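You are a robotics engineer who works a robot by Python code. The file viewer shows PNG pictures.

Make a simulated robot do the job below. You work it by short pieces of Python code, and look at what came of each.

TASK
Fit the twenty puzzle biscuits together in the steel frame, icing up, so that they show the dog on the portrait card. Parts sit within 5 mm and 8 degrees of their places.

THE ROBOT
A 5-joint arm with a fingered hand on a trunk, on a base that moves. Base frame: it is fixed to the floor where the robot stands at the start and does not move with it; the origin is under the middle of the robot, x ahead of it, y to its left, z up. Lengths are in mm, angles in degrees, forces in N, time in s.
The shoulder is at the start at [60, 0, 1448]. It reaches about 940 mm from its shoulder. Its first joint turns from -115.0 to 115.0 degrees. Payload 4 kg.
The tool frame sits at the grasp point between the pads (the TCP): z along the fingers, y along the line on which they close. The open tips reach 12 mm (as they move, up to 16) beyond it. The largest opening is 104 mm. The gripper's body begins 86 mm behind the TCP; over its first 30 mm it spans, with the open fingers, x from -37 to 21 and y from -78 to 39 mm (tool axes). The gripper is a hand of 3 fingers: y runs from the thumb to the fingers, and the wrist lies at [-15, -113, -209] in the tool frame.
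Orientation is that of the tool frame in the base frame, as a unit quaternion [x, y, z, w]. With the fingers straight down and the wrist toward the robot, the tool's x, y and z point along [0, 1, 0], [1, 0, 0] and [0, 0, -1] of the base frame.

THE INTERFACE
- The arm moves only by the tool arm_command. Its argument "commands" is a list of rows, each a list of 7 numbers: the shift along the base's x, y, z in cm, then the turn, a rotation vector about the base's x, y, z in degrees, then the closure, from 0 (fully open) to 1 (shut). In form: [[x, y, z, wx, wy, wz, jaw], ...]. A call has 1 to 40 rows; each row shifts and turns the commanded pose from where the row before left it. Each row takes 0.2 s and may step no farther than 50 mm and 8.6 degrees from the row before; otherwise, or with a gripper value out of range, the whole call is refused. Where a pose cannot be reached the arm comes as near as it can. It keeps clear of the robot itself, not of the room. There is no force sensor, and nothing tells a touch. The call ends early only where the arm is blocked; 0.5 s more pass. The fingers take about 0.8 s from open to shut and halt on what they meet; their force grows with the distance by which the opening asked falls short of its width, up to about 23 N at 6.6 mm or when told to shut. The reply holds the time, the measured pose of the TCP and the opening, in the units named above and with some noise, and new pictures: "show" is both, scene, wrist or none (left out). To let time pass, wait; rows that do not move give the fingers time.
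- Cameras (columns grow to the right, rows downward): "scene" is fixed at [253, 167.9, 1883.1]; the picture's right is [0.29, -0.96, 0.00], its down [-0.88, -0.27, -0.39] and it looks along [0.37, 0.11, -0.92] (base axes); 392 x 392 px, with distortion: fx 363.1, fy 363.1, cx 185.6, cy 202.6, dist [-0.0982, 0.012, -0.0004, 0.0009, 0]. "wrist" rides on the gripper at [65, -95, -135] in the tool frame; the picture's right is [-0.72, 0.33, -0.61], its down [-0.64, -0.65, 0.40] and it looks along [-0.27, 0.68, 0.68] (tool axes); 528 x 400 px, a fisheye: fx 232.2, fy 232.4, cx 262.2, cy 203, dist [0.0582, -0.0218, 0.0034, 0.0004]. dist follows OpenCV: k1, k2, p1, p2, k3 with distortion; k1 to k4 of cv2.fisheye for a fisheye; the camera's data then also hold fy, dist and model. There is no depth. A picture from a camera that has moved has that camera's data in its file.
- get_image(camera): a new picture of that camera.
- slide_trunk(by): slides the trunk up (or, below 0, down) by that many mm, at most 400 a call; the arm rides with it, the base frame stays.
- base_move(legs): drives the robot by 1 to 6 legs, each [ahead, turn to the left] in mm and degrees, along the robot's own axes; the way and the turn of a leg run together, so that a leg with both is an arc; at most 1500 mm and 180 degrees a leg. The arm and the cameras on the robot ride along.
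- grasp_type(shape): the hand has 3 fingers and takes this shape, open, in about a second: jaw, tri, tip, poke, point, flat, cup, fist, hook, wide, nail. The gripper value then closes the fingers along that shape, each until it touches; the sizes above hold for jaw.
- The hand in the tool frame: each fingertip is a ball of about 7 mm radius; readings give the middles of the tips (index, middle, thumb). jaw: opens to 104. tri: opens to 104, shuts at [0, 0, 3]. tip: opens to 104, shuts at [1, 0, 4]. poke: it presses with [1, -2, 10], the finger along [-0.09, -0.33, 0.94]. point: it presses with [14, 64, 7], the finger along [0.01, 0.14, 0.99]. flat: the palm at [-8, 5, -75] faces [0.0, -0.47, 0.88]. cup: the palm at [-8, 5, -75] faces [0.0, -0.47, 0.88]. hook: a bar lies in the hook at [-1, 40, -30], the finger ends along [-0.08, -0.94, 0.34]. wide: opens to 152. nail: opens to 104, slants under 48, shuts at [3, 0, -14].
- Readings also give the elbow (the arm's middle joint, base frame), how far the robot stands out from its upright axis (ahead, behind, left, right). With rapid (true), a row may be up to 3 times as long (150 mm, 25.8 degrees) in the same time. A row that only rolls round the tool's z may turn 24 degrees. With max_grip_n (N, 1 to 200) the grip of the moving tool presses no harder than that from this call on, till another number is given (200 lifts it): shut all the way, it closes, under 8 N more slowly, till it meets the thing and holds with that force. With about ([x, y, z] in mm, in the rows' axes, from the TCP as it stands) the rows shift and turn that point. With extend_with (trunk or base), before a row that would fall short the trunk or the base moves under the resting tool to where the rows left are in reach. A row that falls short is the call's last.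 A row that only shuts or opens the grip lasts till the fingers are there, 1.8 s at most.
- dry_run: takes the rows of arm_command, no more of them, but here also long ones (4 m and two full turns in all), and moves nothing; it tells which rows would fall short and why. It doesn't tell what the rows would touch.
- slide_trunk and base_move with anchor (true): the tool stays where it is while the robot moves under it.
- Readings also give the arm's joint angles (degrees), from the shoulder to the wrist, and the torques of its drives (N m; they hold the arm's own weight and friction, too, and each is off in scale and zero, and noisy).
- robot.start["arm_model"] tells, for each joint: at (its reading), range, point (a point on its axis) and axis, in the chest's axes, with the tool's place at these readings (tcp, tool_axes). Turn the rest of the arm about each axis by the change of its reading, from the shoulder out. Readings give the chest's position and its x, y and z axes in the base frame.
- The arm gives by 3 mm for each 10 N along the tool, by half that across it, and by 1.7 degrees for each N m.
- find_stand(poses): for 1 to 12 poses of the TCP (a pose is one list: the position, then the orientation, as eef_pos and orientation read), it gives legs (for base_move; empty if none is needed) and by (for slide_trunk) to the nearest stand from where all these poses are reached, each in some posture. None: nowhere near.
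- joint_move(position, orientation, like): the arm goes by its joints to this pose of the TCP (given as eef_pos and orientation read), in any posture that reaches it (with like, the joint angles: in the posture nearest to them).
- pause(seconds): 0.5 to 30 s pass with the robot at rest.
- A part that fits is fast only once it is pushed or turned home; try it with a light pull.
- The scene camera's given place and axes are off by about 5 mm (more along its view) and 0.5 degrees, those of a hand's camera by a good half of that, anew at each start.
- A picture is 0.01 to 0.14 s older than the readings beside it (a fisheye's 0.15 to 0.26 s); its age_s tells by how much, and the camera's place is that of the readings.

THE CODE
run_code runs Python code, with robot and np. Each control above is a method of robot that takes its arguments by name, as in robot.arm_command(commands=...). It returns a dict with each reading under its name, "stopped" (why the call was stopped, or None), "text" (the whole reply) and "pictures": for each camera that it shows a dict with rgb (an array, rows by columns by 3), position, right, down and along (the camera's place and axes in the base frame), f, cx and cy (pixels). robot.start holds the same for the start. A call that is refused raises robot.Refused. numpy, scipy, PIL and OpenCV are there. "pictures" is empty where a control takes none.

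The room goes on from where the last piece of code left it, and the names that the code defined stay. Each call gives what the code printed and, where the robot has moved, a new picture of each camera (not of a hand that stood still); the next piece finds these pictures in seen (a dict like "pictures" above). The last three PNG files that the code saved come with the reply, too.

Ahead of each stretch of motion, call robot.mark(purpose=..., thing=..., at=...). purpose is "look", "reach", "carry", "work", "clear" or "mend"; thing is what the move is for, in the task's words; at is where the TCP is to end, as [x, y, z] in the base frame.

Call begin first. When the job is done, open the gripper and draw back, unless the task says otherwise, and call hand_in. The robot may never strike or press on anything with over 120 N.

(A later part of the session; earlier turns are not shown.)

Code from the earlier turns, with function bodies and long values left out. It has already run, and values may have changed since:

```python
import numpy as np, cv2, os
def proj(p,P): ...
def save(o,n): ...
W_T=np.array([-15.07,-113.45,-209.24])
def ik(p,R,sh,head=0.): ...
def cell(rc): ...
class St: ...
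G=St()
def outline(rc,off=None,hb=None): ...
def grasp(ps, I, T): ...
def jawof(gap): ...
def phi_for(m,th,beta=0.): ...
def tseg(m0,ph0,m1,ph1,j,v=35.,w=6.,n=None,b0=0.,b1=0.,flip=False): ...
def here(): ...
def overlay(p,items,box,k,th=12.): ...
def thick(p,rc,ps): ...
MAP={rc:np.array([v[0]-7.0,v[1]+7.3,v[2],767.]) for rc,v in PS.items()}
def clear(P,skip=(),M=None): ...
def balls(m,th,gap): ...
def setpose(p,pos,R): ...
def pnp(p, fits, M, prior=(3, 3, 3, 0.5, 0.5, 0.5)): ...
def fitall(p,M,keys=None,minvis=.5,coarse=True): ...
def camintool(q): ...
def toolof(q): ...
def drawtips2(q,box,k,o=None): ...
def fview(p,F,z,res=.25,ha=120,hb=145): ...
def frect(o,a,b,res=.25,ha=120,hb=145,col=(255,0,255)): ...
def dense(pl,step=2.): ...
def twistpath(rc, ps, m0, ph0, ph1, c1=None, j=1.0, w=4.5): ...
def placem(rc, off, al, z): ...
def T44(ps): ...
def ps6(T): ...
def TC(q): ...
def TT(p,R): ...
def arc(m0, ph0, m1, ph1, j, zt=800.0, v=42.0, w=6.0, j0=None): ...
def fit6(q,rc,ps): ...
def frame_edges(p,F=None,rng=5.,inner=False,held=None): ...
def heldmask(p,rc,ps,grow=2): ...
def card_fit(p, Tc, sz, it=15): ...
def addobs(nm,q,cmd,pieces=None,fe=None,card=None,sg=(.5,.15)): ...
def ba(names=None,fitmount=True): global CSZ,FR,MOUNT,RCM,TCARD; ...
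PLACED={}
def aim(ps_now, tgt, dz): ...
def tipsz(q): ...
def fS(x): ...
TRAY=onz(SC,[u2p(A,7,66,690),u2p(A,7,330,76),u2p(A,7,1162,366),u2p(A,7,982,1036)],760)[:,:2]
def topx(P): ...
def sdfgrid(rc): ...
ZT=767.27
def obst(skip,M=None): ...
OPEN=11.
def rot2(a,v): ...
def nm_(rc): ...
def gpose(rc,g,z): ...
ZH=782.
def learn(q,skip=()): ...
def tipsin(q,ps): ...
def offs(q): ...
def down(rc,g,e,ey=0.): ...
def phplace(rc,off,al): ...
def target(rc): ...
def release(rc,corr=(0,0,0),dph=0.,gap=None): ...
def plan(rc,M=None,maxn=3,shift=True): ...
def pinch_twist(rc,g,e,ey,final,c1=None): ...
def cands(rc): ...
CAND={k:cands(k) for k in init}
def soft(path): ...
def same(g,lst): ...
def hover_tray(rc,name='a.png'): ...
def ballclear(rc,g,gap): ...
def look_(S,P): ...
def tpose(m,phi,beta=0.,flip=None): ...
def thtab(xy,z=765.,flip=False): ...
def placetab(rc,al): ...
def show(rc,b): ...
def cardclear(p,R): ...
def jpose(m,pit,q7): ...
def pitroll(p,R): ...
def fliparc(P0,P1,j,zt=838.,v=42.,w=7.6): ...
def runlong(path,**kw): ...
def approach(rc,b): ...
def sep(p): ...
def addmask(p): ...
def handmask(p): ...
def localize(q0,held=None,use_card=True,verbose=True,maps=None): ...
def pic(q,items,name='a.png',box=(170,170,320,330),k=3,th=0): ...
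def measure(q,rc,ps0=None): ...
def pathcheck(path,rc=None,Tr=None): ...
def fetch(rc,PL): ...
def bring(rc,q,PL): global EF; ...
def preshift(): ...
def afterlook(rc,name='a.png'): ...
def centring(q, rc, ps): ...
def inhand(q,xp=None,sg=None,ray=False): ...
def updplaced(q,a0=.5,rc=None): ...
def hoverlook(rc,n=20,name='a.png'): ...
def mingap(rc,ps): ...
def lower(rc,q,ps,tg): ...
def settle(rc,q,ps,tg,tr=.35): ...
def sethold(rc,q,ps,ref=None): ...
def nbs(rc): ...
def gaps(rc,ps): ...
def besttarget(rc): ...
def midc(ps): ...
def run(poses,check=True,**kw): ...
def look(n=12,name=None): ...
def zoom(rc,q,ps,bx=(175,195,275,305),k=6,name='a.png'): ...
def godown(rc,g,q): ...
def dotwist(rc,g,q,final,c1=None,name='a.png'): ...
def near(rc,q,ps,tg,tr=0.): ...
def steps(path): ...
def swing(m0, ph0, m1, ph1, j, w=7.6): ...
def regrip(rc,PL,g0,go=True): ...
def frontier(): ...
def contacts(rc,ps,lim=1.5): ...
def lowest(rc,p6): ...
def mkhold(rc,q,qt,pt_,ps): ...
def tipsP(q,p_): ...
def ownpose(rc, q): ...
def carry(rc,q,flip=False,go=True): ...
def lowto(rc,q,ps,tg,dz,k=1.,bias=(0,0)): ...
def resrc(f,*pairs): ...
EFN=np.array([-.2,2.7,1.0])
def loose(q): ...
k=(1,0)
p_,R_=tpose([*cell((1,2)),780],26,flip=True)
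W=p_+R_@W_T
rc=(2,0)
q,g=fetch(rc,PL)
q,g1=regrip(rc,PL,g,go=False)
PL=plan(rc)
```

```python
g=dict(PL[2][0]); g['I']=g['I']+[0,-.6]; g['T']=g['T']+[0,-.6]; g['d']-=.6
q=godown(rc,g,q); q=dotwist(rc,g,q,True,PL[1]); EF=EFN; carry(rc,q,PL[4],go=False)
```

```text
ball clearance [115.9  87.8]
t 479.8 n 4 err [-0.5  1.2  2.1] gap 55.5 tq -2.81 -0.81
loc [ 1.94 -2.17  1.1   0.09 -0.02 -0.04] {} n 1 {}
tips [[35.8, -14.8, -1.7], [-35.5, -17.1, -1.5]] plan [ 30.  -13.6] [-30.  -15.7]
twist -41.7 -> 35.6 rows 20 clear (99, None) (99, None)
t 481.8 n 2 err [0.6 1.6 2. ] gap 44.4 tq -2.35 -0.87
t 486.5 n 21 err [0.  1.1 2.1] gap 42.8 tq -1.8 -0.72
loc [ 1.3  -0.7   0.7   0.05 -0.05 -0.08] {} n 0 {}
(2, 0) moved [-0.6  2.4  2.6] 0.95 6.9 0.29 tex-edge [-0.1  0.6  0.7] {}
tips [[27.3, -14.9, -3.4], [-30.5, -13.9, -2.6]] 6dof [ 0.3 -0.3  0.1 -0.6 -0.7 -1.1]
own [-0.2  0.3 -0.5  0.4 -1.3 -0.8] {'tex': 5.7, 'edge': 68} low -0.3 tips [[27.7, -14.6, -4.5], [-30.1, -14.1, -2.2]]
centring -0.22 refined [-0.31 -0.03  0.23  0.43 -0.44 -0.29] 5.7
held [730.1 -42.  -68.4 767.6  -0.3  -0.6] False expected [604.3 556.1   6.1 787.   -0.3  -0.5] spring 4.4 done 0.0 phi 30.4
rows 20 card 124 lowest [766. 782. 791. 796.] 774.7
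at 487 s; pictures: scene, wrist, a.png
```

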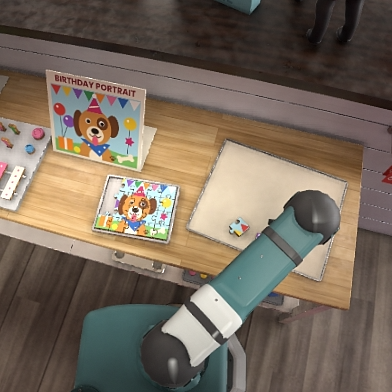

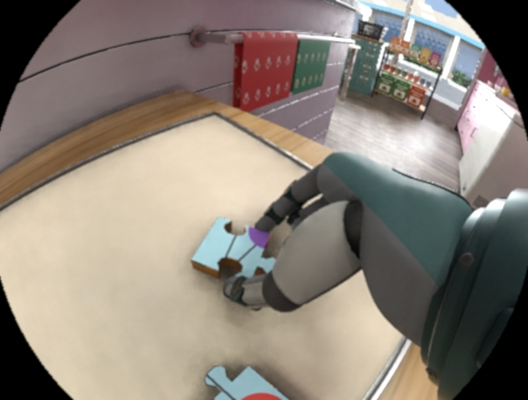

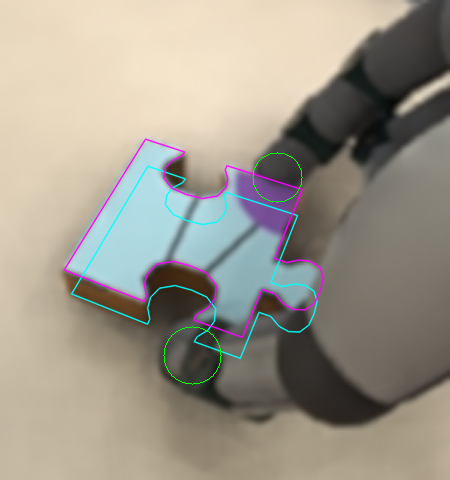

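```python
EFN=np.array([.3,3.0,.8]); q,ps,tg=bring(rc,q,PL); contacts(rc,ps); x=loose(q); print(preshift())
print({k:(v[:3]-target(k)).round(1).tolist() for k,v in PLACED.items() if k[1]<=1})
```

```text
own [-0.2  0.3 -0.5  0.4 -1.3 -0.8] {'tex': 5.7, 'edge': 68} low -0.3 tips [[27.7, -14.6, -4.5], [-30.1, -14.1, -2.2]]
centring -0.22 refined [-0.31 -0.03  0.23  0.43 -0.44 -0.29] 5.7
held [730.1 -42.  -68.4 767.6  -0.3  -0.6] False expected [603.8 555.8   6.1 787.2  -0.3  -0.5] spring 4.4 done 0.0 phi 30.5
rows 20 card 125 lowest [766. 782. 791. 796.] 774.9
t 491.1 n 20 err [2.2 0.2 1.5] gap 42.8 tq -2.28 -0.84
loc [ 1.    2.84  1.24  0.02  0.17 -0.13] {'fe': {0: -0.0, 1: 0.0, 2: -0.1}, 'card': 0.12} n 6 {(3, 4): (-1.9, 1.3, -3.6, 0.43), (3, 0): (-0.4, 0.1, -0.8, 0.87)}
in hand [-0.04  0.12  0.02  0.34  0.24  0.04] 3.4 82
piece [604.8 558.9   6.  787.5  -4.3  -0.5] err [ 0.86 -0.69 -0.03] tgt shift [-0.15  0.19 -0.37] {(2, 1): -0.19, (1, 1): -0.16, (3, 0): 1.1, 'wall': 3.3} tips z [784.8 785.7]
(2, 1) [(2.0, -35.0, 6.6, -0.2), (0.0, -25.0, 5.8, -0.0), (20.0, -24.0, 5.8, 0.1), (14.0, -24.0, 5.8, 0.2), (11.0, -24.0, 5.8, 0.3), (6.0, -24.0, 5.8, 0.4), (-3.0, -37.0, 6.7, 0.5), (0.0, -27.0, 6.0, 0.7), (-13.0, -24.0, 5.7, 0.8), (-17.0, -24.0, 5.7, 0.9)]
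(1, 1) [(24.0, -24.0, 5.8, -0.2)]
(3, 0) [(-19.0, 2.0, 3.8, 1.0), (-18.0, 3.0, 3.7, 1.2), (-14.0, 3.0, 3.7, 1.4)]
loose [604.6 558.8   6.1 787.7  -4.3  -0.4] [-0.15  0.07  0.25  0.4   0.34  0.1 ] {'tex': 3.4, 'edge': 31} [[27.8, -14.9, -4.0], [-30.0, -14.0, -3.0]] [[-0.7, 27.1, 3.8], [0.1, -30.7, 3.4]]
[-0.05022356  0.4974712   0.        ]
{(3, 1): [-0.7, -0.1, -0.0], (2, 1): [-0.9, 0.5, 0.9], (1, 1): [-1.3, 1.4, 0.7], (0, 1): [-0.6, 0.7, -1.5], (3, 0): [0.5, -0.1, -0.1]}
at 492 s; pictures: scene, wrist, a.png
```

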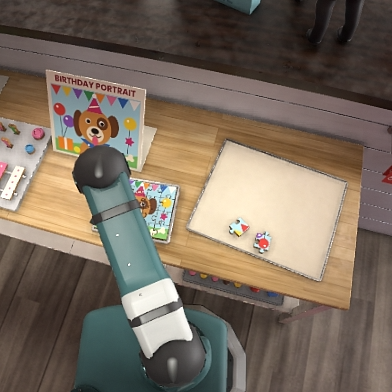

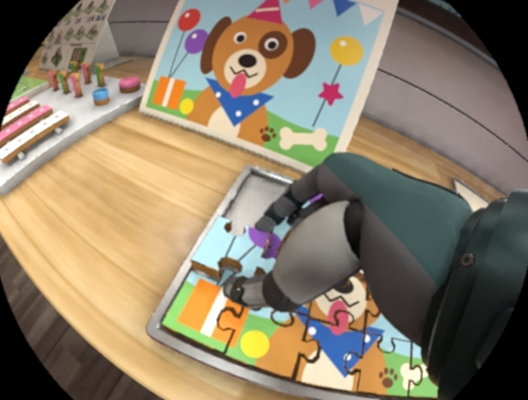

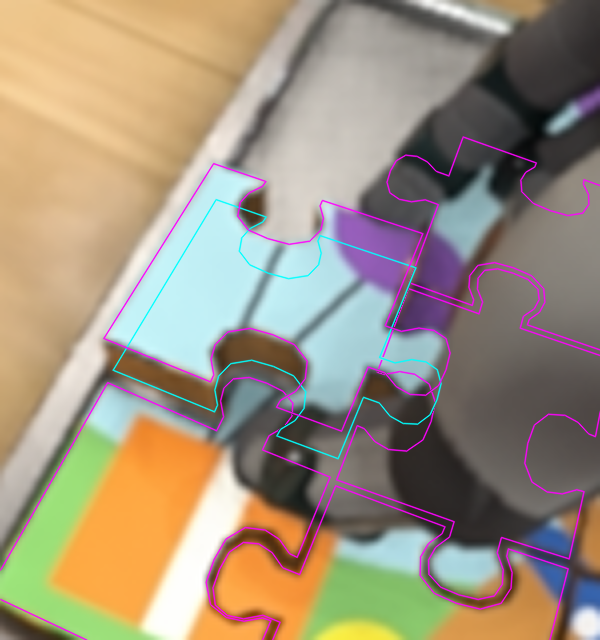

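```python
for b in (0,.4,.8,1.2): print(b,gaps(rc,np.r_[tg[0]-b*.11,tg[1]+b,tg[2],783,0,0]))
r=lowto(rc,q,ps,tg,-5.2,bias=(-.05,.65)); q,ps,tg=hoverlook(rc,name='b.png'); contacts(rc,ps); zoom(rc,q,ps,bx=(185,205,285,305))
```

```text
0 {(2, 1): 0.67, (1, 1): 0.76, (3, 0): 0.73, 'wall': 2.5}
0.4 {(2, 1): 0.65, (1, 1): 1.06, (3, 0): 0.52, 'wall': 2.1}
0.8 {(2, 1): 0.44, (3, 0): 0.17, 'wall': 1.7}
1.2 {(2, 1): 0.21, (3, 0): -0.22, 'wall': 1.3}
lower [-0.9   1.31 -5.2 ] 0.0
t 492.4 n 3 err [0.7 0.8 3.2] gap 42.8 tq -1.27 -0.77
loc [ 0.85  2.33  1.82  0.11  0.2  -0.26] {'fe': {0: -0.0, 1: 0.2, 2: -0.1}, 'card': 0.1} n 5 {(3, 0): (-0.7, -0.0, 0.3, 0.82)}
in hand [-0.01  0.13  0.08  0.09  0.21 -0.01] 3.5 34
piece [603.7 559.7   6.  782.9  -4.5  -0.5] err [ 0.16  0.02 -0.14] tgt shift [-0.46  0.28 -0.26] {(2, 1): 0.82, (1, 1): 1.0, (3, 0): 1.04, 'wall': 2.4} tips z [780.2 781.1]
(2, 1) [(-1.0, -24.0, 1.3, 0.8), (1.0, -29.0, 1.7, 1.0), (1.0, -34.0, 2.1, 1.0), (17.0, -23.0, 1.2, 1.0), (13.0, -23.0, 1.2, 1.1), (23.0, -23.0, 1.2, 1.2), (5.0, -23.0, 1.2, 1.3), (-3.0, -36.0, 2.2, 1.4)]
(1, 1) [(23.0, -23.0, 1.2, 0.9)]
(3, 0) [(-23.0, -11.0, 0.3, 1.1), (-21.0, -11.0, 0.3, 1.2), (-18.0, -13.0, 0.4, 1.2), (-13.0, -12.0, 0.4, 1.3), (-24.0, -18.0, 0.8, 1.4), (-24.0, -13.0, 0.5, 1.4), (-11.0, -9.0, 0.1, 1.4)]
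at 493 s; pictures: scene, wrist, b.png, a.png
```

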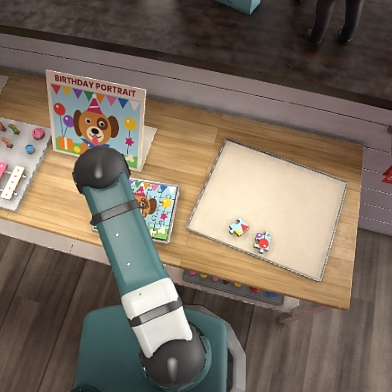

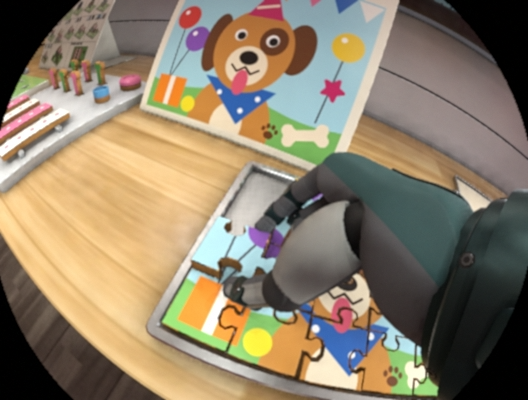

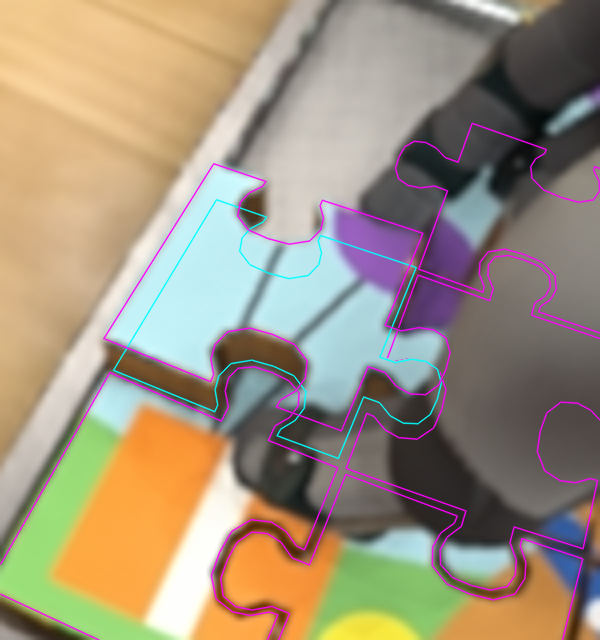

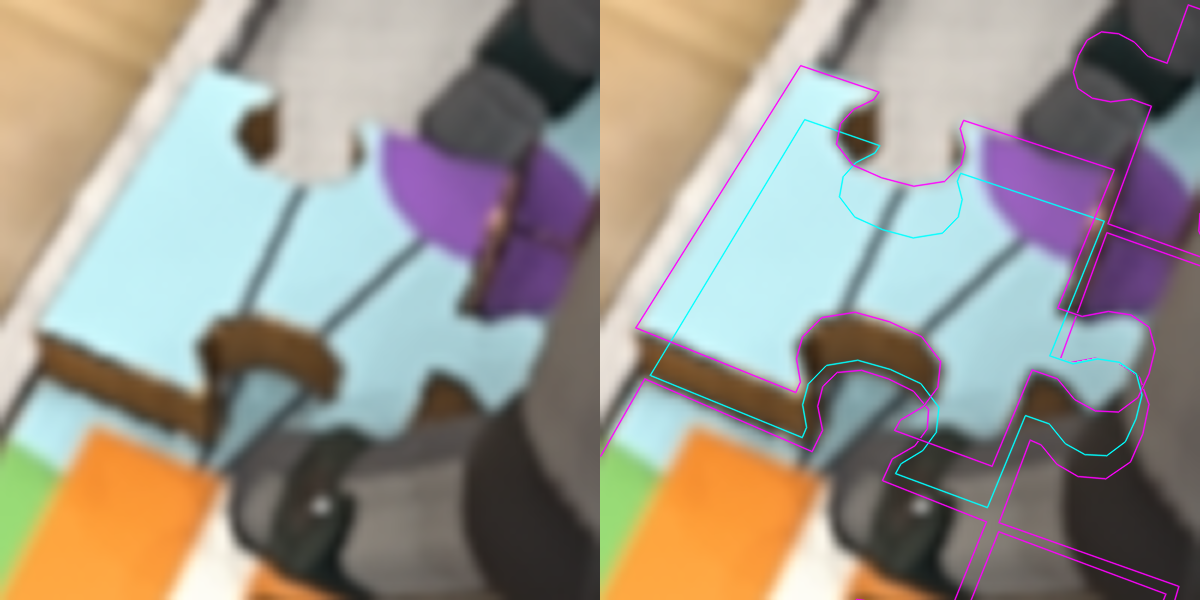

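```python
t=G.r['fingertips']; q=release(rc,(-.15,.6,0),0,gap=t[0][1]-t[2][1]+1.5)
for k in sorted(MAP):
    if k not in PLACED: show(k,plan(k))
```

```text
t 495.0 n 6 err [1.3 1.  2.4] gap 60.1 tq -1.75 -0.86
loc [ 1.21  3.21  1.55 -0.08  0.16 -0.03] {'fe': {0: 0.2, 1: 0.2, 2: -0.3}, 'card': 0.14} n 6 {(3, 4): (-1.7, 1.8, -5.3, 0.71), (3, 1): (-0.4, -1.1, 1.7, 0.94), (3, 0): (-1.8, 0.1, -0.1, 0.84)}
PLACED (2, 0) [-0.61  0.25 -0.  ] 0.89 7.0 dz,tilt -0.3 [ 0.6 -0.5] {(2, 1): 0.96, (1, 1): 1.15, (3, 0): 0.73, 'wall': 2.5}
(0, 0) cost 220 shift [0. 0.] phP 22  [(88, 'dev', 2, 'd', -17, 'mg', 5.0, 'nh', 0, 'ph', 17, 'tw', 68, 'cl', 26.2), (4, 'dev', 4, 'd', -1, 'mg', 5.5, 'nh', 0, 'ph', 33, 'tw', 20, 'cl', 35.5)]
(1, 0) cost 366 shift [0. 0.] phP 26  [(180, 'dev', 0, 'd', -20, 'mg', 2.0, 'nh', 0, 'ph', -16, 'tw', 24, 'cl', 11.5), (90, 'dev', 0, 'd', 5, 'mg', 4.5, 'nh', 0, 'ph', 40, 'tw', 90, 'cl', 29.0), (2, 'dev', 9, 'd', 2, 'mg', 4.5, 'nh', 2, 'ph', 37, 'tw', 16, 'cl', 21.1)]
at 496 s; pictures: scene, wrist, a.png
```

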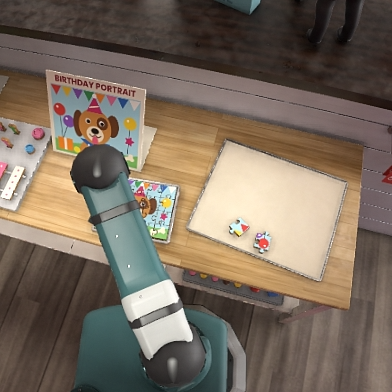

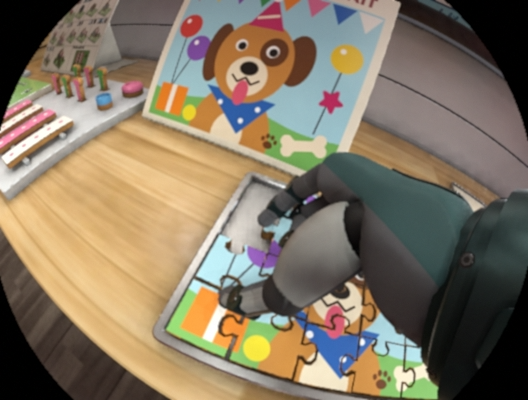

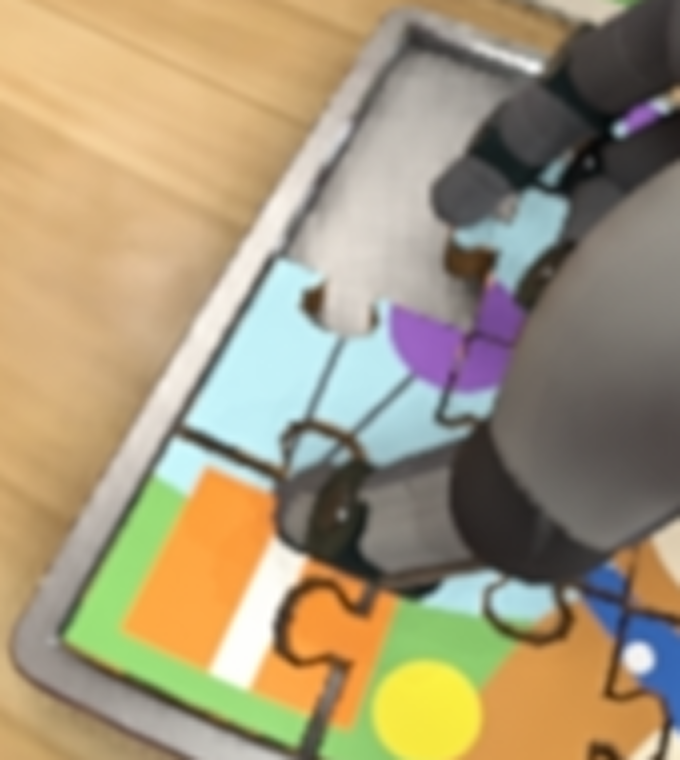

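```python
k=(1,0); seen_=set(); pl=dense(outline(k))
for g_ in sorted(CAND[k],key=lambda c:-c['mg']):
    key=(g_['al'],int(round(g_['d']/8)))
    if g_['mg']<2 or key in seen_ or not (160<=g_['al']<=200 or 100<=g_['al']<=112) or g_['al']%4: continue
    seen_.add(key); v=rot2(g_['al'],np.array([0,1.])); lat=pl@v-g_['I']@v; ph=gpose(k,g_,765)[1]
    print('  ',g_['al'],'d',round(g_['d'],1),'mg',g_['mg'],'dev',int(g_['dev']),g_['nh'],g_['I'].round(1),g_['T'].round(1),'ph',ph and round(ph,1),'lev',round(lat.max()),round(-lat.min()),ballclear(k,g_,np.linalg.norm(g_['I']-g_['T'])-3))
print(thtab(MAP[k][:2])[1].round())
```

```text
180 d 18.1 mg 7.0 dev 0 0 [-30. -16.] [ 30. -16.] ph -14.2 lev 7 39 [36.5 10.2]
   100 d -12.0 mg 6.5 dev 10 0 [ 6.9 29.9] [ 17.5 -29.9] ph None lev 47 25 [43.1 25.8]
   104 d -8.9 mg 6.5 dev 14 0 [ 1.8 30.1] [ 16.8 -30.1] ph None lev 44 28 [48.6 26.1]
   108 d -6.8 mg 6.5 dev 18 0 [-2.4 30. ] [ 17.1 -29.9] ph 51.7 lev 41 30 [53.1 25.4]
   100 d -11.0 mg 6.0 dev 10 0 [ 5.9 30. ] [ 16.5 -30.1] ph None lev 46 26 [44.1 26.7]
   100 d 12.0 mg 6.0 dev 10 0 [-17.5  29.9] [ -6.9 -29.9] ph None lev 23 49 [67.6 29. ]
   180 d -2.9 mg 6.0 dev 9 2 [-43.2   5. ] [43.2  5. ] ph -16.2 lev 28 18 [60.3  0. ]
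   180 d 20.1 mg 6.0 dev 0 0 [-30. -18.] [ 30. -18.] ph -14.0 lev 5 41 [34.5 10. ]
   100 d 13.0 mg 5.5 dev 10 0 [-18.5  30. ] [ -7.9 -30.1] ph None lev 22 50 [68.6 28.3]
   164 d 7.9 mg 5.5 dev 16 1 [-43.2   6.2] [ 30.1 -14.9] ph -3.6 lev 23 35 [62.9 10.3]
   196 d 8.1 mg 5.5 dev 16 1 [-30.1 -14.9] [43.2  6.2] ph -30.2 lev 23 35 [36.1  0. ]
   176 d 19.0 mg 5.0 dev 4 0 [-30.1 -14.9] [ 30.  -19.1] ph -11.1 lev 8 42 [37.9  9.8]
   184 d 19.1 mg 5.0 dev 4 0 [-30.  -19.1] [ 30.1 -14.9] ph -17.2 lev 8 42 [33. 10.]
   104 d 12.1 mg 4.0 dev 14 0 [-19.9  30.1] [ -4.9 -30.1] ph None lev 23 49 [70.4 30.1]
   160 d 7.8 mg 4.0 dev 20 1 [-42.9   9.2] [ 30.1 -17.4] ph -0.9 lev 24 36 [66.2 10. ]
   176 d 20.0 mg 4.0 dev 4 0 [-29.9 -16. ] [ 29.9 -20.1] ph -11.0 lev 7 43 [36.9  9.9]
   180 d -4.9 mg 4.0 dev 9 2 [-43.2   7. ] [43.2  7. ] ph -16.4 lev 30 16 [62.3  0. ]
   184 d 20.1 mg 4.0 dev 4 0 [-29.9 -20.1] [ 29.9 -16. ] ph -17.1 lev 7 43 [31.9 10.2]
   200 d 8.1 mg 4.0 dev 20 1 [-30.1 -17.4] [42.9  9.2] ph -35.1 lev 24 36 [33.2  0. ]
   108 d -3.8 mg 3.5 dev 18 0 [-5.5 30. ] [ 14.  -30.1] ph 52.2 lev 38 33 [56.3 28.5]
   176 d -3.0 mg 3.5 dev 9 2 [-43.   8.] [43.  2.] ph -13.1 lev 30 20 [63.6  0. ]
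   184 d -2.9 mg 3.5 dev 9 2 [-43.   2.] [43.  8.] ph -19.5 lev 30 20 [56.9  0. ]
   104 d -12.9 mg 3.0 dev 14 0 [ 5.9 30.1] [ 20.9 -30.1] ph None lev 48 24 [44.5 21.9]
   104 d 11.1 mg 3.0 dev 14 0 [-18.8  30.1] [ -3.8 -30.1] ph None lev 24 48 [69.3 30.6]
   168 d 8.0 mg 3.0 dev 16 1 [-43.3   3.1] [ 30.1 -12.5] ph -6.3 lev 21 33 [59.5 10.2]
   192 d 8.1 mg 3.0 dev 16 1 [-30.1 -12.5] [43.3  3.1] ph -26.0 lev 21 33 [38.8  0. ]
   172 d 18.0 mg 2.5 dev 8 0 [-30.  -11.9] [ 30.  -20.4] ph -8.3 lev 10 42 [41.3  9.9]
   180 d -18.9 mg 2.5 dev 0 0 [-30.  21.] [30. 21.] ph -17.8 lev 44 2 [73.6 12.6]
   188 d 18.1 mg 2.5 dev 8 0 [-30.  -20.4] [ 30.  -11.9] ph -20.6 lev 10 42 [31.3 10.6]
   164 d -11.1 mg 2.0 dev 16 1 [-30.1  22.1] [43.   1.2] ph -5.4 lev 42 16 [76.3  0. ]
   168 d -13.0 mg 2.0 dev 16 1 [-30.1  21.7] [43.2  6.1] ph -8.3 lev 42 12 [75.5  0. ]
   192 d -12.9 mg 2.0 dev 16 1 [-43.2   6.1] [30.1 21.7] ph -27.8 lev 42 12 [60.3 12.7]
   196 d -10.9 mg 2.0 dev 16 1 [-43.    1.2] [30.1 22.1] ph -31.9 lev 42 16 [54.9 12.8]
[ 24.  22.  19.  16.  12.   8.   4.  -1.  -6. -12. -18. -24. -29. -35. -40. -46. -50. -54. -58. -62. -65. -67. -69.]
at 496 s; pictures: none, as the robot has not moved
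```

```python
rc=(1,0); g1=[c for c in CAND[rc] if c['al']==164 and abs(c['d']-7.9)<.3][0]; g1=dict(g1,tw=36.,ph0=-4,ca=10.3,y0=MAP[rc][2]); c1=MAP[rc][:2]+[14,-6]
Dob=obst(rc); m,th,gap=grasp(MAP[rc],g1['I'],g1['T']); print(m,th,gap)
for t in np.linspace(0,1,7):
    c=MAP[rc][:2]+(c1-MAP[rc][:2])*t; y=MAP[rc][2]+36*t
    print(round(t,2),Dob(c+rot2(y,np.array([g1['I'],g1['T']]))).round(1),Dob(c+rot2(y,dense(outline(rc)))).min().round(1))
M2=dict(MAP); M2[rc]=np.r_[c1,MAP[rc][2]+32,ZT]; show(rc,plan(rc,M2))
PL=(0,c1,[g1,g1],26.,False); print(ballclear(rc,g1,gap+OPEN),ballclear(rc,g1,gap+9))
```

```text
[649.45318129  39.64509838] -17.422360043992057 62.250000000000014
0.0 [60.2 15.6] 10.4
0.17 [57.2 16.9] 13.7
0.33 [54.1 18.5] 17.1
0.5 [51.  20.4] 20.8
0.67 [47.8 22.6] 24.8
0.83 [44.6 25.4] 26.5
1.0 [41.5 28.6] 28.6
(1, 0) cost 235 shift [14. -6.] phP 26  [(88, 'dev', 2, 'd', -18, 'mg', 5.0, 'nh', 0, 'ph', 32, 'tw', 84, 'cl', 22.5), (2, 'dev', 9, 'd', 2, 'mg', 4.5, 'nh', 2, 'ph', 35, 'tw', 14, 'cl', 30.5)]
[62.9 10.3] [62.4 11.3]
at 496 s; pictures: none, as the robot has not moved
```

```python
OPEN=9.; r=runlong(approach(rc,PL)); q,ch=hover_tray(rc); print(ch,ballclear(rc,g1,(1-G.jaw)*104.3),G.r['finger_gap'])
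im=overlay(q,[(rc,MAP[rc])],(150,170,330,360),4,12); im=np.ascontiguousarray(im)
T_=np.r_[TRAY,TRAY[:1]]; P=np.concatenate([np.linspace(a,b,200) for a,b in zip(T_,T_[1:])])
for z,col in ((755.3,(255,0,0)),(767.3,(0,0,255))):
    uv=(proj(q,np.c_[P,np.full(len(P),z)])-[150,170]+.5)*4
    for u in uv:
        if 0<=u[0]<im.shape[1] and 0<=u[1]<im.shape[0]: cv2.circle(im,(int(u[0]),int(u[1])),1,col,-1)
m,th,gap=grasp(MAP[rc],g1['I'],g1['T']); B=balls(m,th,(1-G.jaw)*104.3)
for b in B:
    c=np.c_[b[0]+8*np.cos(np.linspace(0,6.3,40)),b[1]+8*np.sin(np.linspace(0,6.3,40)),np.full(40,765.4)]; uv=(proj(q,c)-[150,170]+.5)*4; cv2.polylines(im,[uv.astype(np.int32)],True,(0,255,0))
save(im,'b.png')
```

```text
t 499.4 n 17 err [1.7 1.3 2.3] gap 72.2 tq -1.23 -0.77
loc [ 1.69 -0.3   0.81  0.08 -0.06 -0.18] {} n 1 {}
(1, 0) moved [-0.   0.3 -0.2] 0.84 8.4 0.37 tex-edge [ 1.1 -0.   0.6] {}
set() [62.2 11.3] 72.2
at 500 s; pictures: scene, wrist, a.png, b.png
```

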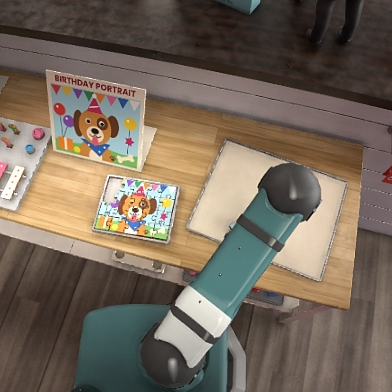

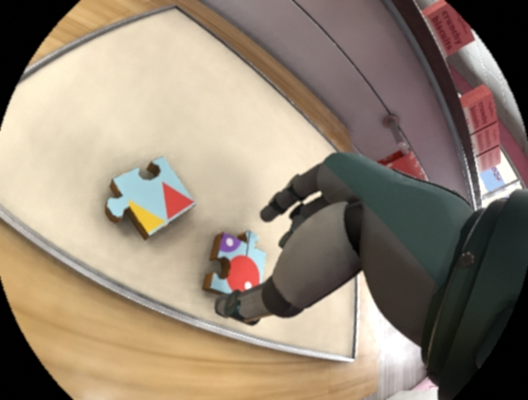

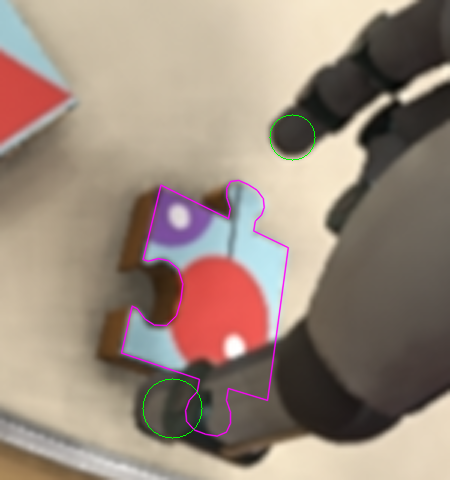

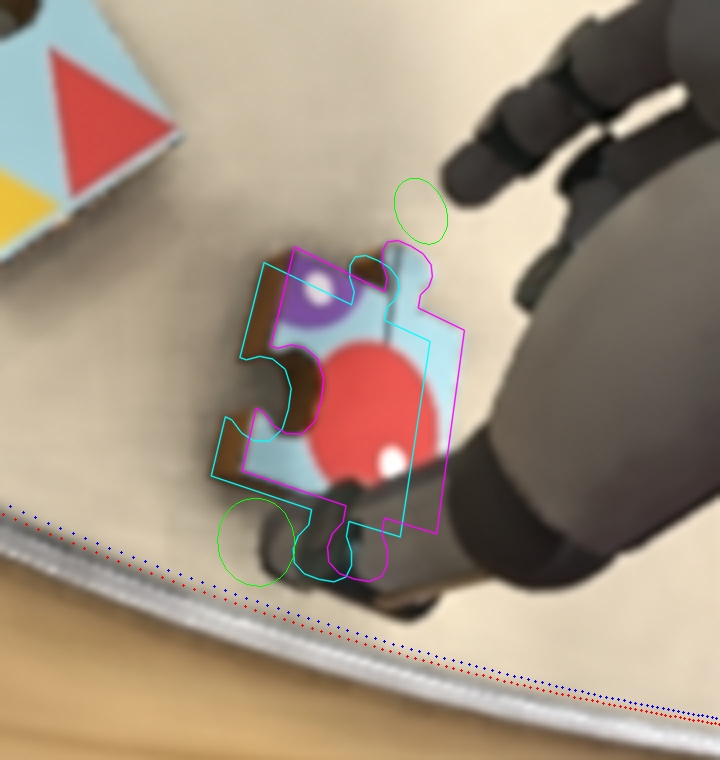

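```python
OPEN=11.; g=g1; q=godown(rc,g,q); q=dotwist(rc,g,q,False,c1); PL=plan(rc); show(rc,PL); show(rc,plan4(rc))
```

```text
ball clearance [62.2 11.3]
t 501.0 n 4 err [1.  1.2 2.2] gap 72.2 tq -1.25 -0.79
loc [ 0.92 -1.87  0.62  0.03 -0.05 -0.04] {} n 1 {}
tips [[-47.1, 9.2, -2.4], [36.8, -14.7, -1.1]] plan [-43.2   6.2] [ 30.1 -14.9]
twist -3.3 -> -33.8 rows 9 clear (27.4, (0, 0)) (99, None)
t 503.0 n 2 err [-0.4 -0.7  2.8] gap 59.7 tq -1.62 -0.69
t 505.5 n 10 err [-0.   2.7  2.3] gap 58.5 tq -0.61 -0.78
loc [ 1.54 -1.85  1.08  0.08 -0.06 -0.13] {} n 1 {}
(1, 0) moved [ 0.2  0.3 -3.4] 0.99 12.4 0.57 tex-edge [ 1.2  0.8 -0. ] {}
tips [[-39.7, 4.0, -2.4], [30.2, -11.6, -1.5]] 6dof [ 1.8 -1.4  1.2 -1.1  0.5 -1. ]
(1, 0) cost 236 shift [0. 0.] phP 26  [(88, 'dev', 2, 'd', -18, 'mg', 5.0, 'nh', 0, 'ph', 32, 'tw', 82, 'cl', 22.6), (2, 'dev', 9, 'd', 2, 'mg', 4.5, 'nh', 2, 'ph', 37, 'tw', 16, 'cl', 28.9)]
(1, 0) cost 236 shift [0. 0.] phP 26  [(88, 'dev', 2, 'd', -18, 'mg', 5.0, 'nh', 0, 'ph', 32, 'tw', 82, 'cl', 22.6), (2, 'dev', 9, 'd', 2, 'mg', 4.5, 'nh', 2, 'ph', 37, 'tw', 16, 'cl', 28.9)]
at 506 s; pictures: scene, wrist, a.png
```

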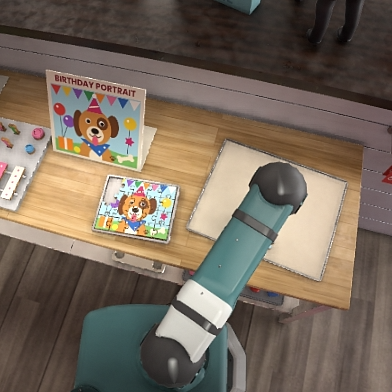

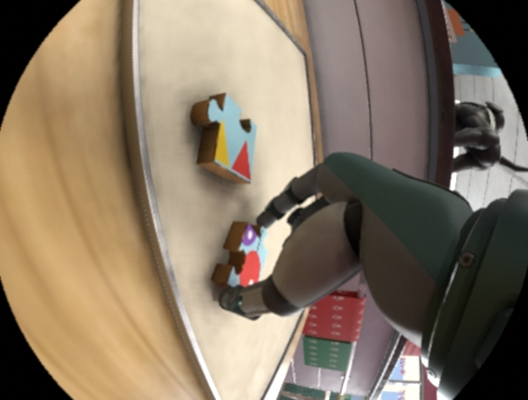

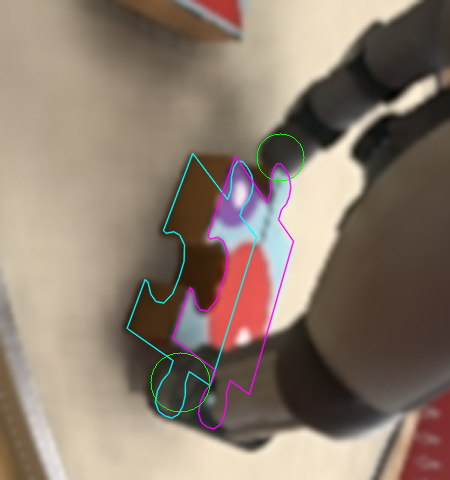

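```python
g2=[c for c in CAND[rc] if c['al']==90 and c['nh']==0 and 5.5<c['d']<6.6][0]; g2=dict(g2,tw=84.,ph0=30,ca=25,y0=MAP[rc][2]); print(g2, gpose(rc,g2,765), ballclear(rc,g2,57))
PL=(0,MAP[rc][:2].copy(),[g2,g2],26.,False); g0=dict(g); g0['I']=np.array([-43.,4.]); g0['T']=np.array([30.2,-12.]); g0['al']=168
q,g=regrip(rc,PL,g0); PL=plan(rc); show(rc,PL)
```

```text
{'al': 90, 'dev': np.float64(0.003307973289486372), 'd': np.float64(5.5819626890385265), 'mg': np.float64(5.5), 'I': array([-6., 30.]), 'T': array([ -6., -30.]), 'nh': 0, 'tw': 84.0, 'ph0': 30, 'ca': 25, 'y0': np.float64(210.99054746316082)} (array([662.1221881 ,  32.87801373, 765.        ]), 29.845030665618584, np.float64(46.0)) [84.9 38.1]
opening clearance [42.6 25.6]
t 510.9 n 19 err [1.6 0.2 2.2] gap 56.5 tq -0.69 -0.91
loc [ 1.9  -1.77  0.79  0.03 -0.06 -0.05] {} n 1 {}
(1, 0) moved [ 0.2  0.6 -1.1] 0.73 7.6 0.5 tex-edge [1.3 0.5 0.7] {}
ball clearance [84.7 37. ]
t 512.4 n 4 err [1.3 0.7 1. ] gap 56.5 tq -0.39 -1.0
loc [ 1.83 -1.85  0.79  0.04 -0.05 -0.06] {} n 1 {}
tips [[-5.8, 35.1, -2.2], [-6.1, -35.6, -2.1]] plan [-6. 30.] [ -6. -30.]
twist 31.3 -> -42.4 rows 19 clear (23.1, (0, 0)) (40.4, (0, 0))
t 514.0 n 1 err [1.2 0.6 1.1] gap 44.1 tq -0.69 -0.89
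t 518.5 n 20 err [1.2 2.1 2.7] gap 41.1 tq 0.24 -0.97
loc [ 1.65 -1.69  1.45  0.05 -0.06 -0.06] {} n 1 {}
(1, 0) moved [ 2.1 -1.5  1.1] 0.99 11.9 0.68 tex-edge [ 1.9 -0.1  2.6] {}
tips [[-5.7, 26.0, -0.8], [-9.8, -31.4, -2.0]] 6dof [ 2.4 -1.6 -0.6 -1.   0.3 -1.7]
(1, 0) cost 123 shift [0. 0.] phP 26  [(2, 'dev', 9, 'd', 2, 'mg', 4.5, 'nh', 2, 'ph', 34, 'tw', 14, 'cl', 30.3)]
at 519 s; pictures: scene, wrist, a.png
```

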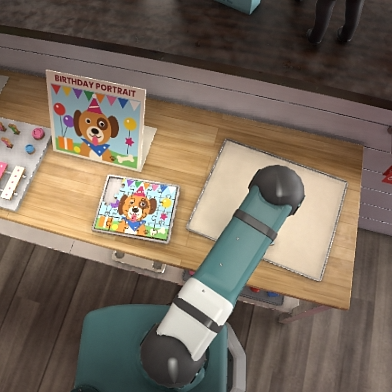

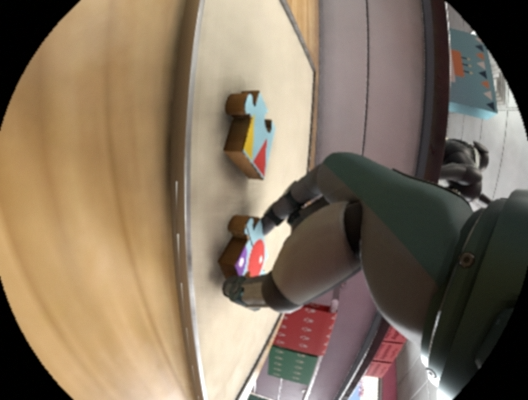

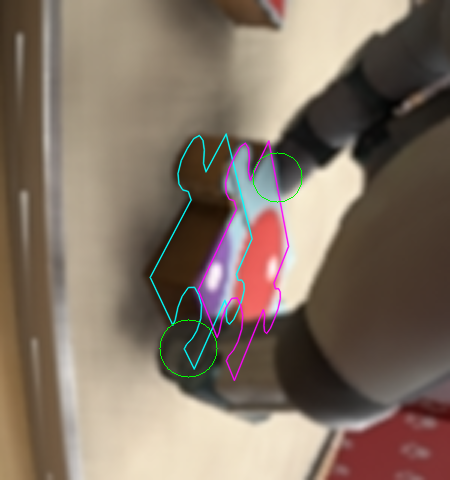

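```python
q,g1=regrip(rc,PL,g,go=False); PL=plan(rc); show(rc,PL); print(here(),gpose(rc,PL[2][0],ZH),PL[2][0])
```

```text
opening clearance [40.5 30.8]
t 524.2 n 21 err [0.1 0.9 4. ] gap 83.9 tq -0.08 -0.82
loc [ 2.17 -0.54  0.93  0.06 -0.07 -0.08] {} n 1 {}
(1, 0) moved [-3.   1.2 -4. ] 0.73 7.5 0.42 tex-edge [0.1 1.1 0.3] {}
(1, 0) cost 127 shift [0. 0.] phP 26  [(2, 'dev', 9, 'd', 2, 'mg', 4.5, 'nh', 2, 'ph', 40, 'tw', 18, 'cl', 28.3)]
(array([662.09949223,  31.12757942, 782.        ]), np.float64(-62.95575351284137), np.float64(34.61755404586242), np.float64(-0.0)) (array([659.85393852,  30.84962502, 782.        ]), 40.57254231795994, np.float64(72.5)) {'al': 2, 'dev': 9.899494936611665, 'd': np.float64(1.9024547302174715), 'mg': np.float64(4.5), 'I': array([43.33390299,  5.51569141]), 'T': array([-43.11340355,   2.49688495]), 'nh': 2, 'y0': np.float64(290.95475675232217), 'tw': 18.051888211085497, 'ph0': 40, 'ca': 28.3}
at 525 s; pictures: scene, wrist, a.png
```

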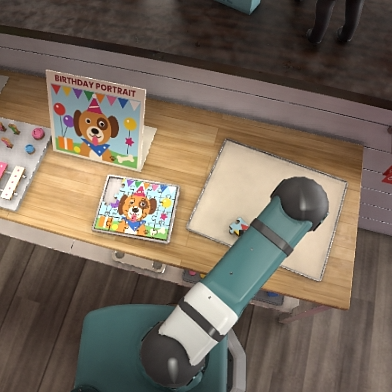

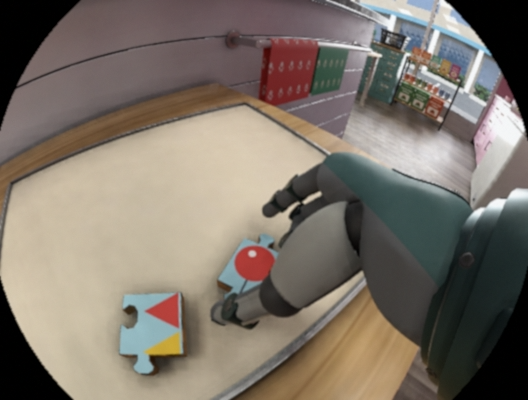

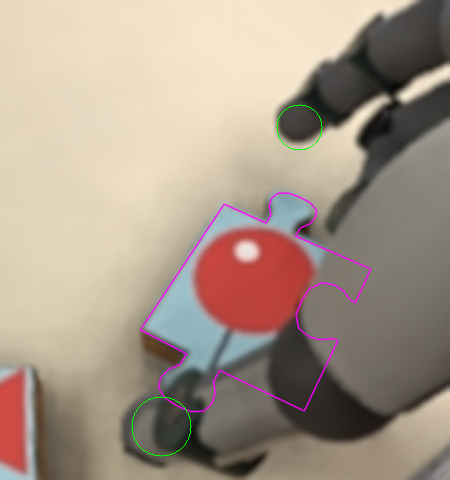

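```python
g=[c for c in CAND[rc] if c['al']==0 and c['nh']==2 and abs(c['d']-2.9)<.3][0]; g=dict(g,tw=14.,ph0=37,ca=28,y0=MAP[rc][2]); PL=(0,MAP[rc][:2].copy(),[g],28.7,False)
q=godown(rc,g,q); q=dotwist(rc,g,q,True,PL[1]); EF=EFN; carry(rc,q,PL[4],go=False)
```

```text
ball clearance [86.7 27.1]
Traceback (most recent call last):
  File "code173", line 2, in <module>
    q=godown(rc,g,q); q=dotwist(rc,g,q,True,PL[1]); EF=EFN; carry(rc,q,PL[4],go=False)
  File "code78", line 4, in godown
    r=run(down(rc,g,(.3*ET+.7*e)*[1,1,0]+[0,0,.5+.3*(e[2]-.5)],0.))
  File "code75", line 4, in run
    G.moved=True; return _run(poses,check,**kw)
                         ~~~~^^^^^^^^^^^^^^^^^^
  File "code67", line 12, in run
    r=robot.arm_command(commands=rows,**kw); upd(r); G.p,G.R,G.jaw=poses[-1]; e=G.mp-G.p
Refused: row 1 steps farther than a row can; nothing moved
at 525 s; pictures: scene, wrist
```

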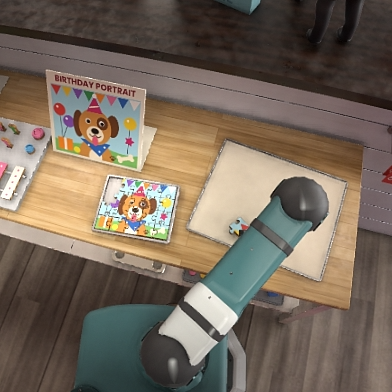

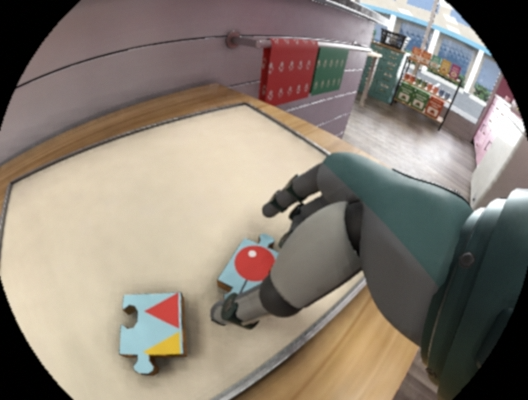

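```python
resrc(down,("return [(*tpose(m+[0,0,dz*f_],ph),G.jaw) for f_ in (.62,.25,.05,0)]","pre=[(*tpose(np.r_[(m[:2]+h[0][:2])/2,m[2]+dz*.85],(ph+h[2])/2),G.jaw)] if abs(ph-h[2])>3.5 else []\n    return pre+[(*tpose(m+[0,0,dz*f_],ph),G.jaw) for f_ in (.62,.25,.05,0)]"))
g=[c for c in CAND[rc] if c['al']==2 and c['nh']==2 and abs(c['d']-2.9)<.3][0]; g=dict(g,tw=18.,ph0=40,ca=28,y0=MAP[rc][2]); PL=(0,MAP[rc][:2].copy(),[g],26.4,False)
q=godown(rc,g,q); q=dotwist(rc,g,q,True,PL[1]); EF=EFN; carry(rc,q,PL[4],go=False)
```

```text
ball clearance [88.3 28.5]
t 526.0 n 5 err [0.7 1.2 3.7] gap 83.9 tq -0.12 -0.98
loc [ 2.33 -1.36  0.98  0.06 -0.06 -0.11] {} n 1 {}
tips [[48.4, 6.5, -3.0], [-48.3, 3.2, -1.7]] plan [43.3  6.5] [-43.1   3.5]
twist 40.5 -> 19.7 rows 7 clear (29.1, (0, 0)) (40.5, (0, 0))
t 527.2 n 1 err [1.1 2.  2.5] gap 74.1 tq 0.22 -0.96
t 529.0 n 8 err [0.4 2.5 3.4] gap 69.0 tq -1.02 -0.74
loc [ 2.3  -0.81  0.92  0.07 -0.06 -0.16] {} n 1 {}
(1, 0) moved [ 0.6 -1.   0.2] 0.84 7.7 0.28 tex-edge [-0.1  0.8  0.4] {}
tips [[42.2, 6.3, -2.8], [-42.6, 2.9, -1.8]] 6dof [ 0.1 -0.1  0.1 -0.5  1.2 -1.4]
own [  -0.5    0.8 -360.3    1.4    0.1    0.3] {'tex': 3.1, 'edge': 52} low 1.2 tips [[43.2, 6.5, -4.0], [-41.7, 2.6, -3.4]]
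centring 0.65 refined [-0.38  0.04  0.53 -0.06 -0.31 -0.16] 3.2
held [656.5  28.9 -51.3 767.8  -0.3  -0.2] False expected [650.6 561.7   6.4 787.2  -0.   -0.3] spring -6.8 done 0.0 phi 26.5
rows 18 card 87 lowest [766. 783. 792. 796.] 775.0
at 530 s; pictures: scene, wrist, a.png
```

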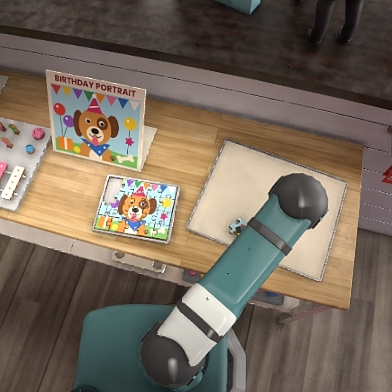

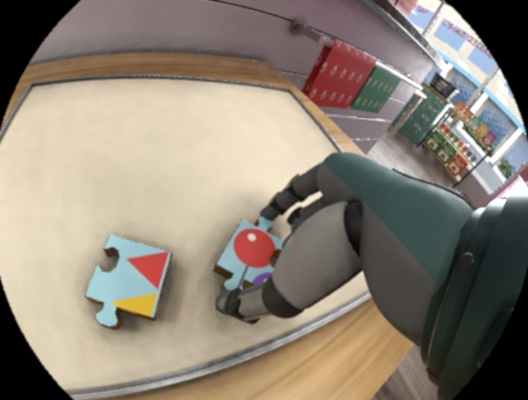

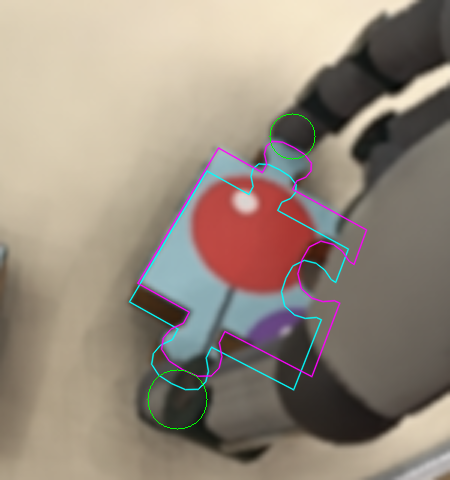

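```python
EFN=np.array([.7,3.0,1.0]); q,ps,tg=bring(rc,q,PL); contacts(rc,ps); x=loose(q); print(preshift())
print({k:(v[:3]-target(k)).round(1).tolist() for k,v in PLACED.items() if k[1]<=1})
```

```text
own [  -0.5    0.8 -360.3    1.4    0.1    0.3] {'tex': 3.1, 'edge': 52} low 1.2 tips [[43.2, 6.5, -4.0], [-41.7, 2.6, -3.4]]
centring 0.65 refined [-0.38  0.04  0.53 -0.06 -0.31 -0.16] 3.2
held [656.5  28.9 -51.3 767.8  -0.3  -0.2] False expected [650.2 561.7   6.4 787.   -0.   -0.3] spring -6.8 done 0.0 phi 26.5
rows 18 card 87 lowest [766. 783. 792. 796.] 774.8
t 533.4 n 18 err [0.9 2.8 2.4] gap 68.6 tq -3.33 -0.88
loc [ 1.06  4.85  1.06  0.35 -0.04 -0.11] {'fe': {0: -0.3, 1: -0.1}, 'card': 0.12} n 6 {(2, 0): (-0.5, 0.2, 1.0, 0.67)}
in hand [ 0.07 -0.25 -0.05 -7.59  0.31  0.14] 3.8 49
piece [651.3 566.4   6.5 788.   -0.5  -0.3] err [0.47 1.59 0.06] tgt shift [-0.9   0.88 -0.01] {(1, 1): -0.27, (2, 0): -0.61, 'wall': 0.3} tips z [784.8 785.2]
(1, 1) [(-3.0, -18.0, 4.6, -0.3), (-4.0, -16.0, 4.6, 0.0), (-4.0, -12.0, 4.6, 0.6)]
(2, 0) [(-29.0, 14.0, 4.2, -0.6), (-30.0, 14.0, 4.2, -0.3), (-35.0, 13.0, 4.2, 0.7)]
loose [651.6 566.5   6.5 787.5  -0.4  -0.6] [ 0.35 -0.28 -0.51 -7.49 -0.02  0.18] {'tex': 3.8, 'edge': 20} [[42.3, 6.6, -3.0], [-41.1, 3.3, -1.9]] [[0.0, 42.9, 3.9], [-0.5, -40.5, 3.1]]
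[ 0.02513983 -0.17232314  0.        ]
{(3, 1): [-1.0, -1.1, 1.3], (2, 1): [-1.0, 0.5, 0.9], (1, 1): [-1.3, 1.4, 0.7], (0, 1): [-0.6, 0.7, -1.5], (3, 0): [-1.6, 0.0, 0.5], (2, 0): [-1.0, 0.3, 0.7]}
at 534 s; pictures: scene, wrist, a.png
```

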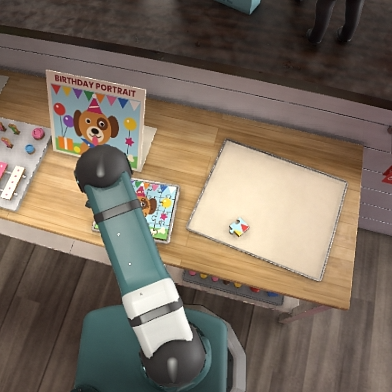

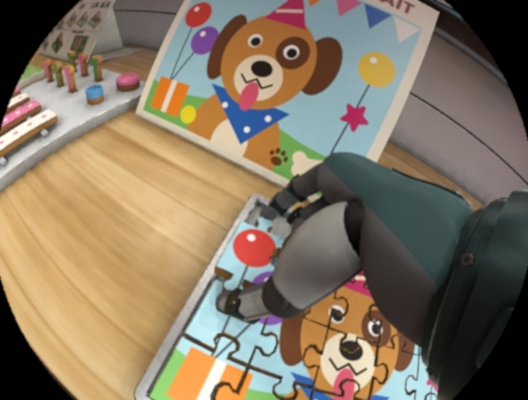

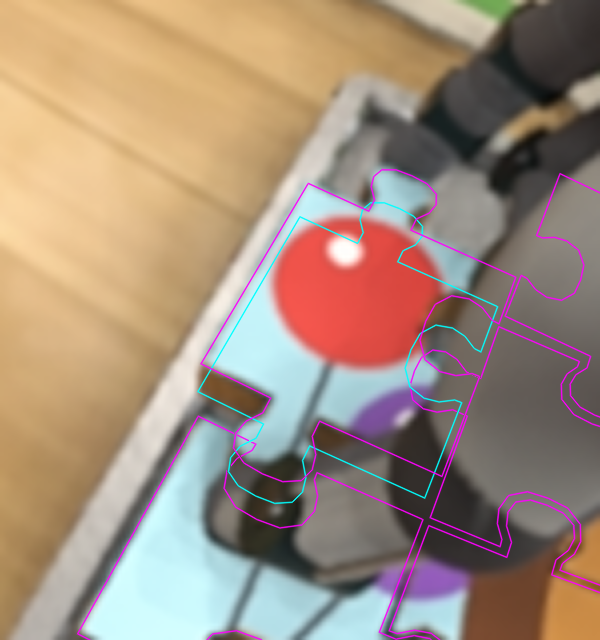

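```python
G.hold['x']=(G.hold['x']+x)/2; ps,_,_=inhand(q)
r=lowto(rc,q,ps,tg,-3.9,k=.75); q,ps,tg=hoverlook(rc,name='b.png'); contacts(rc,ps); zoom(rc,q,ps,bx=(190,205,290,305))
```

```text
lower [-0.48 -1.22 -3.9 ] 0.0
t 534.8 n 3 err [1.6 1.4 2.1] gap 68.6 tq -3.18 -0.95
loc [ 1.96  3.98  1.37  0.24 -0.09 -0.17] {'fe': {0: -0.2, 1: 0.2}, 'card': 0.12} n 6 {(2, 0): (-0.1, -0.1, -0.2, 0.67)}
in hand [ 0.22 -0.31 -0.32 -9.23  0.12  0.17] 3.6 25
piece [651.9 564.4   6.3 784.2  -2.2  -0.8] err [ 1.12 -0.74 -0.1 ] tgt shift [-0.91  0.87  0.03] {(1, 1): -0.56, (2, 0): 0.33, 'wall': 2.7} tips z [781.3 781.6]
(1, 1) [(-2.0, -12.0, 1.2, -0.6), (-0.0, -11.0, 1.2, -0.4), (19.0, -23.0, 1.8, -0.1), (15.0, -23.0, 1.8, -0.0), (12.0, -23.0, 1.8, 0.0), (-3.0, -17.0, 1.4, 0.2), (5.0, -10.0, 1.2, 0.3), (-10.0, -23.0, 1.6, 0.3), (-16.0, -23.0, 1.5, 0.4), (-21.0, -23.0, 1.5, 0.5)]
(2, 0) [(-28.0, -1.0, 0.5, 0.3), (-32.0, -2.0, 0.5, 0.9), (-33.0, -2.0, 0.5, 1.4)]
at 535 s; pictures: scene, wrist, b.png, a.png
```

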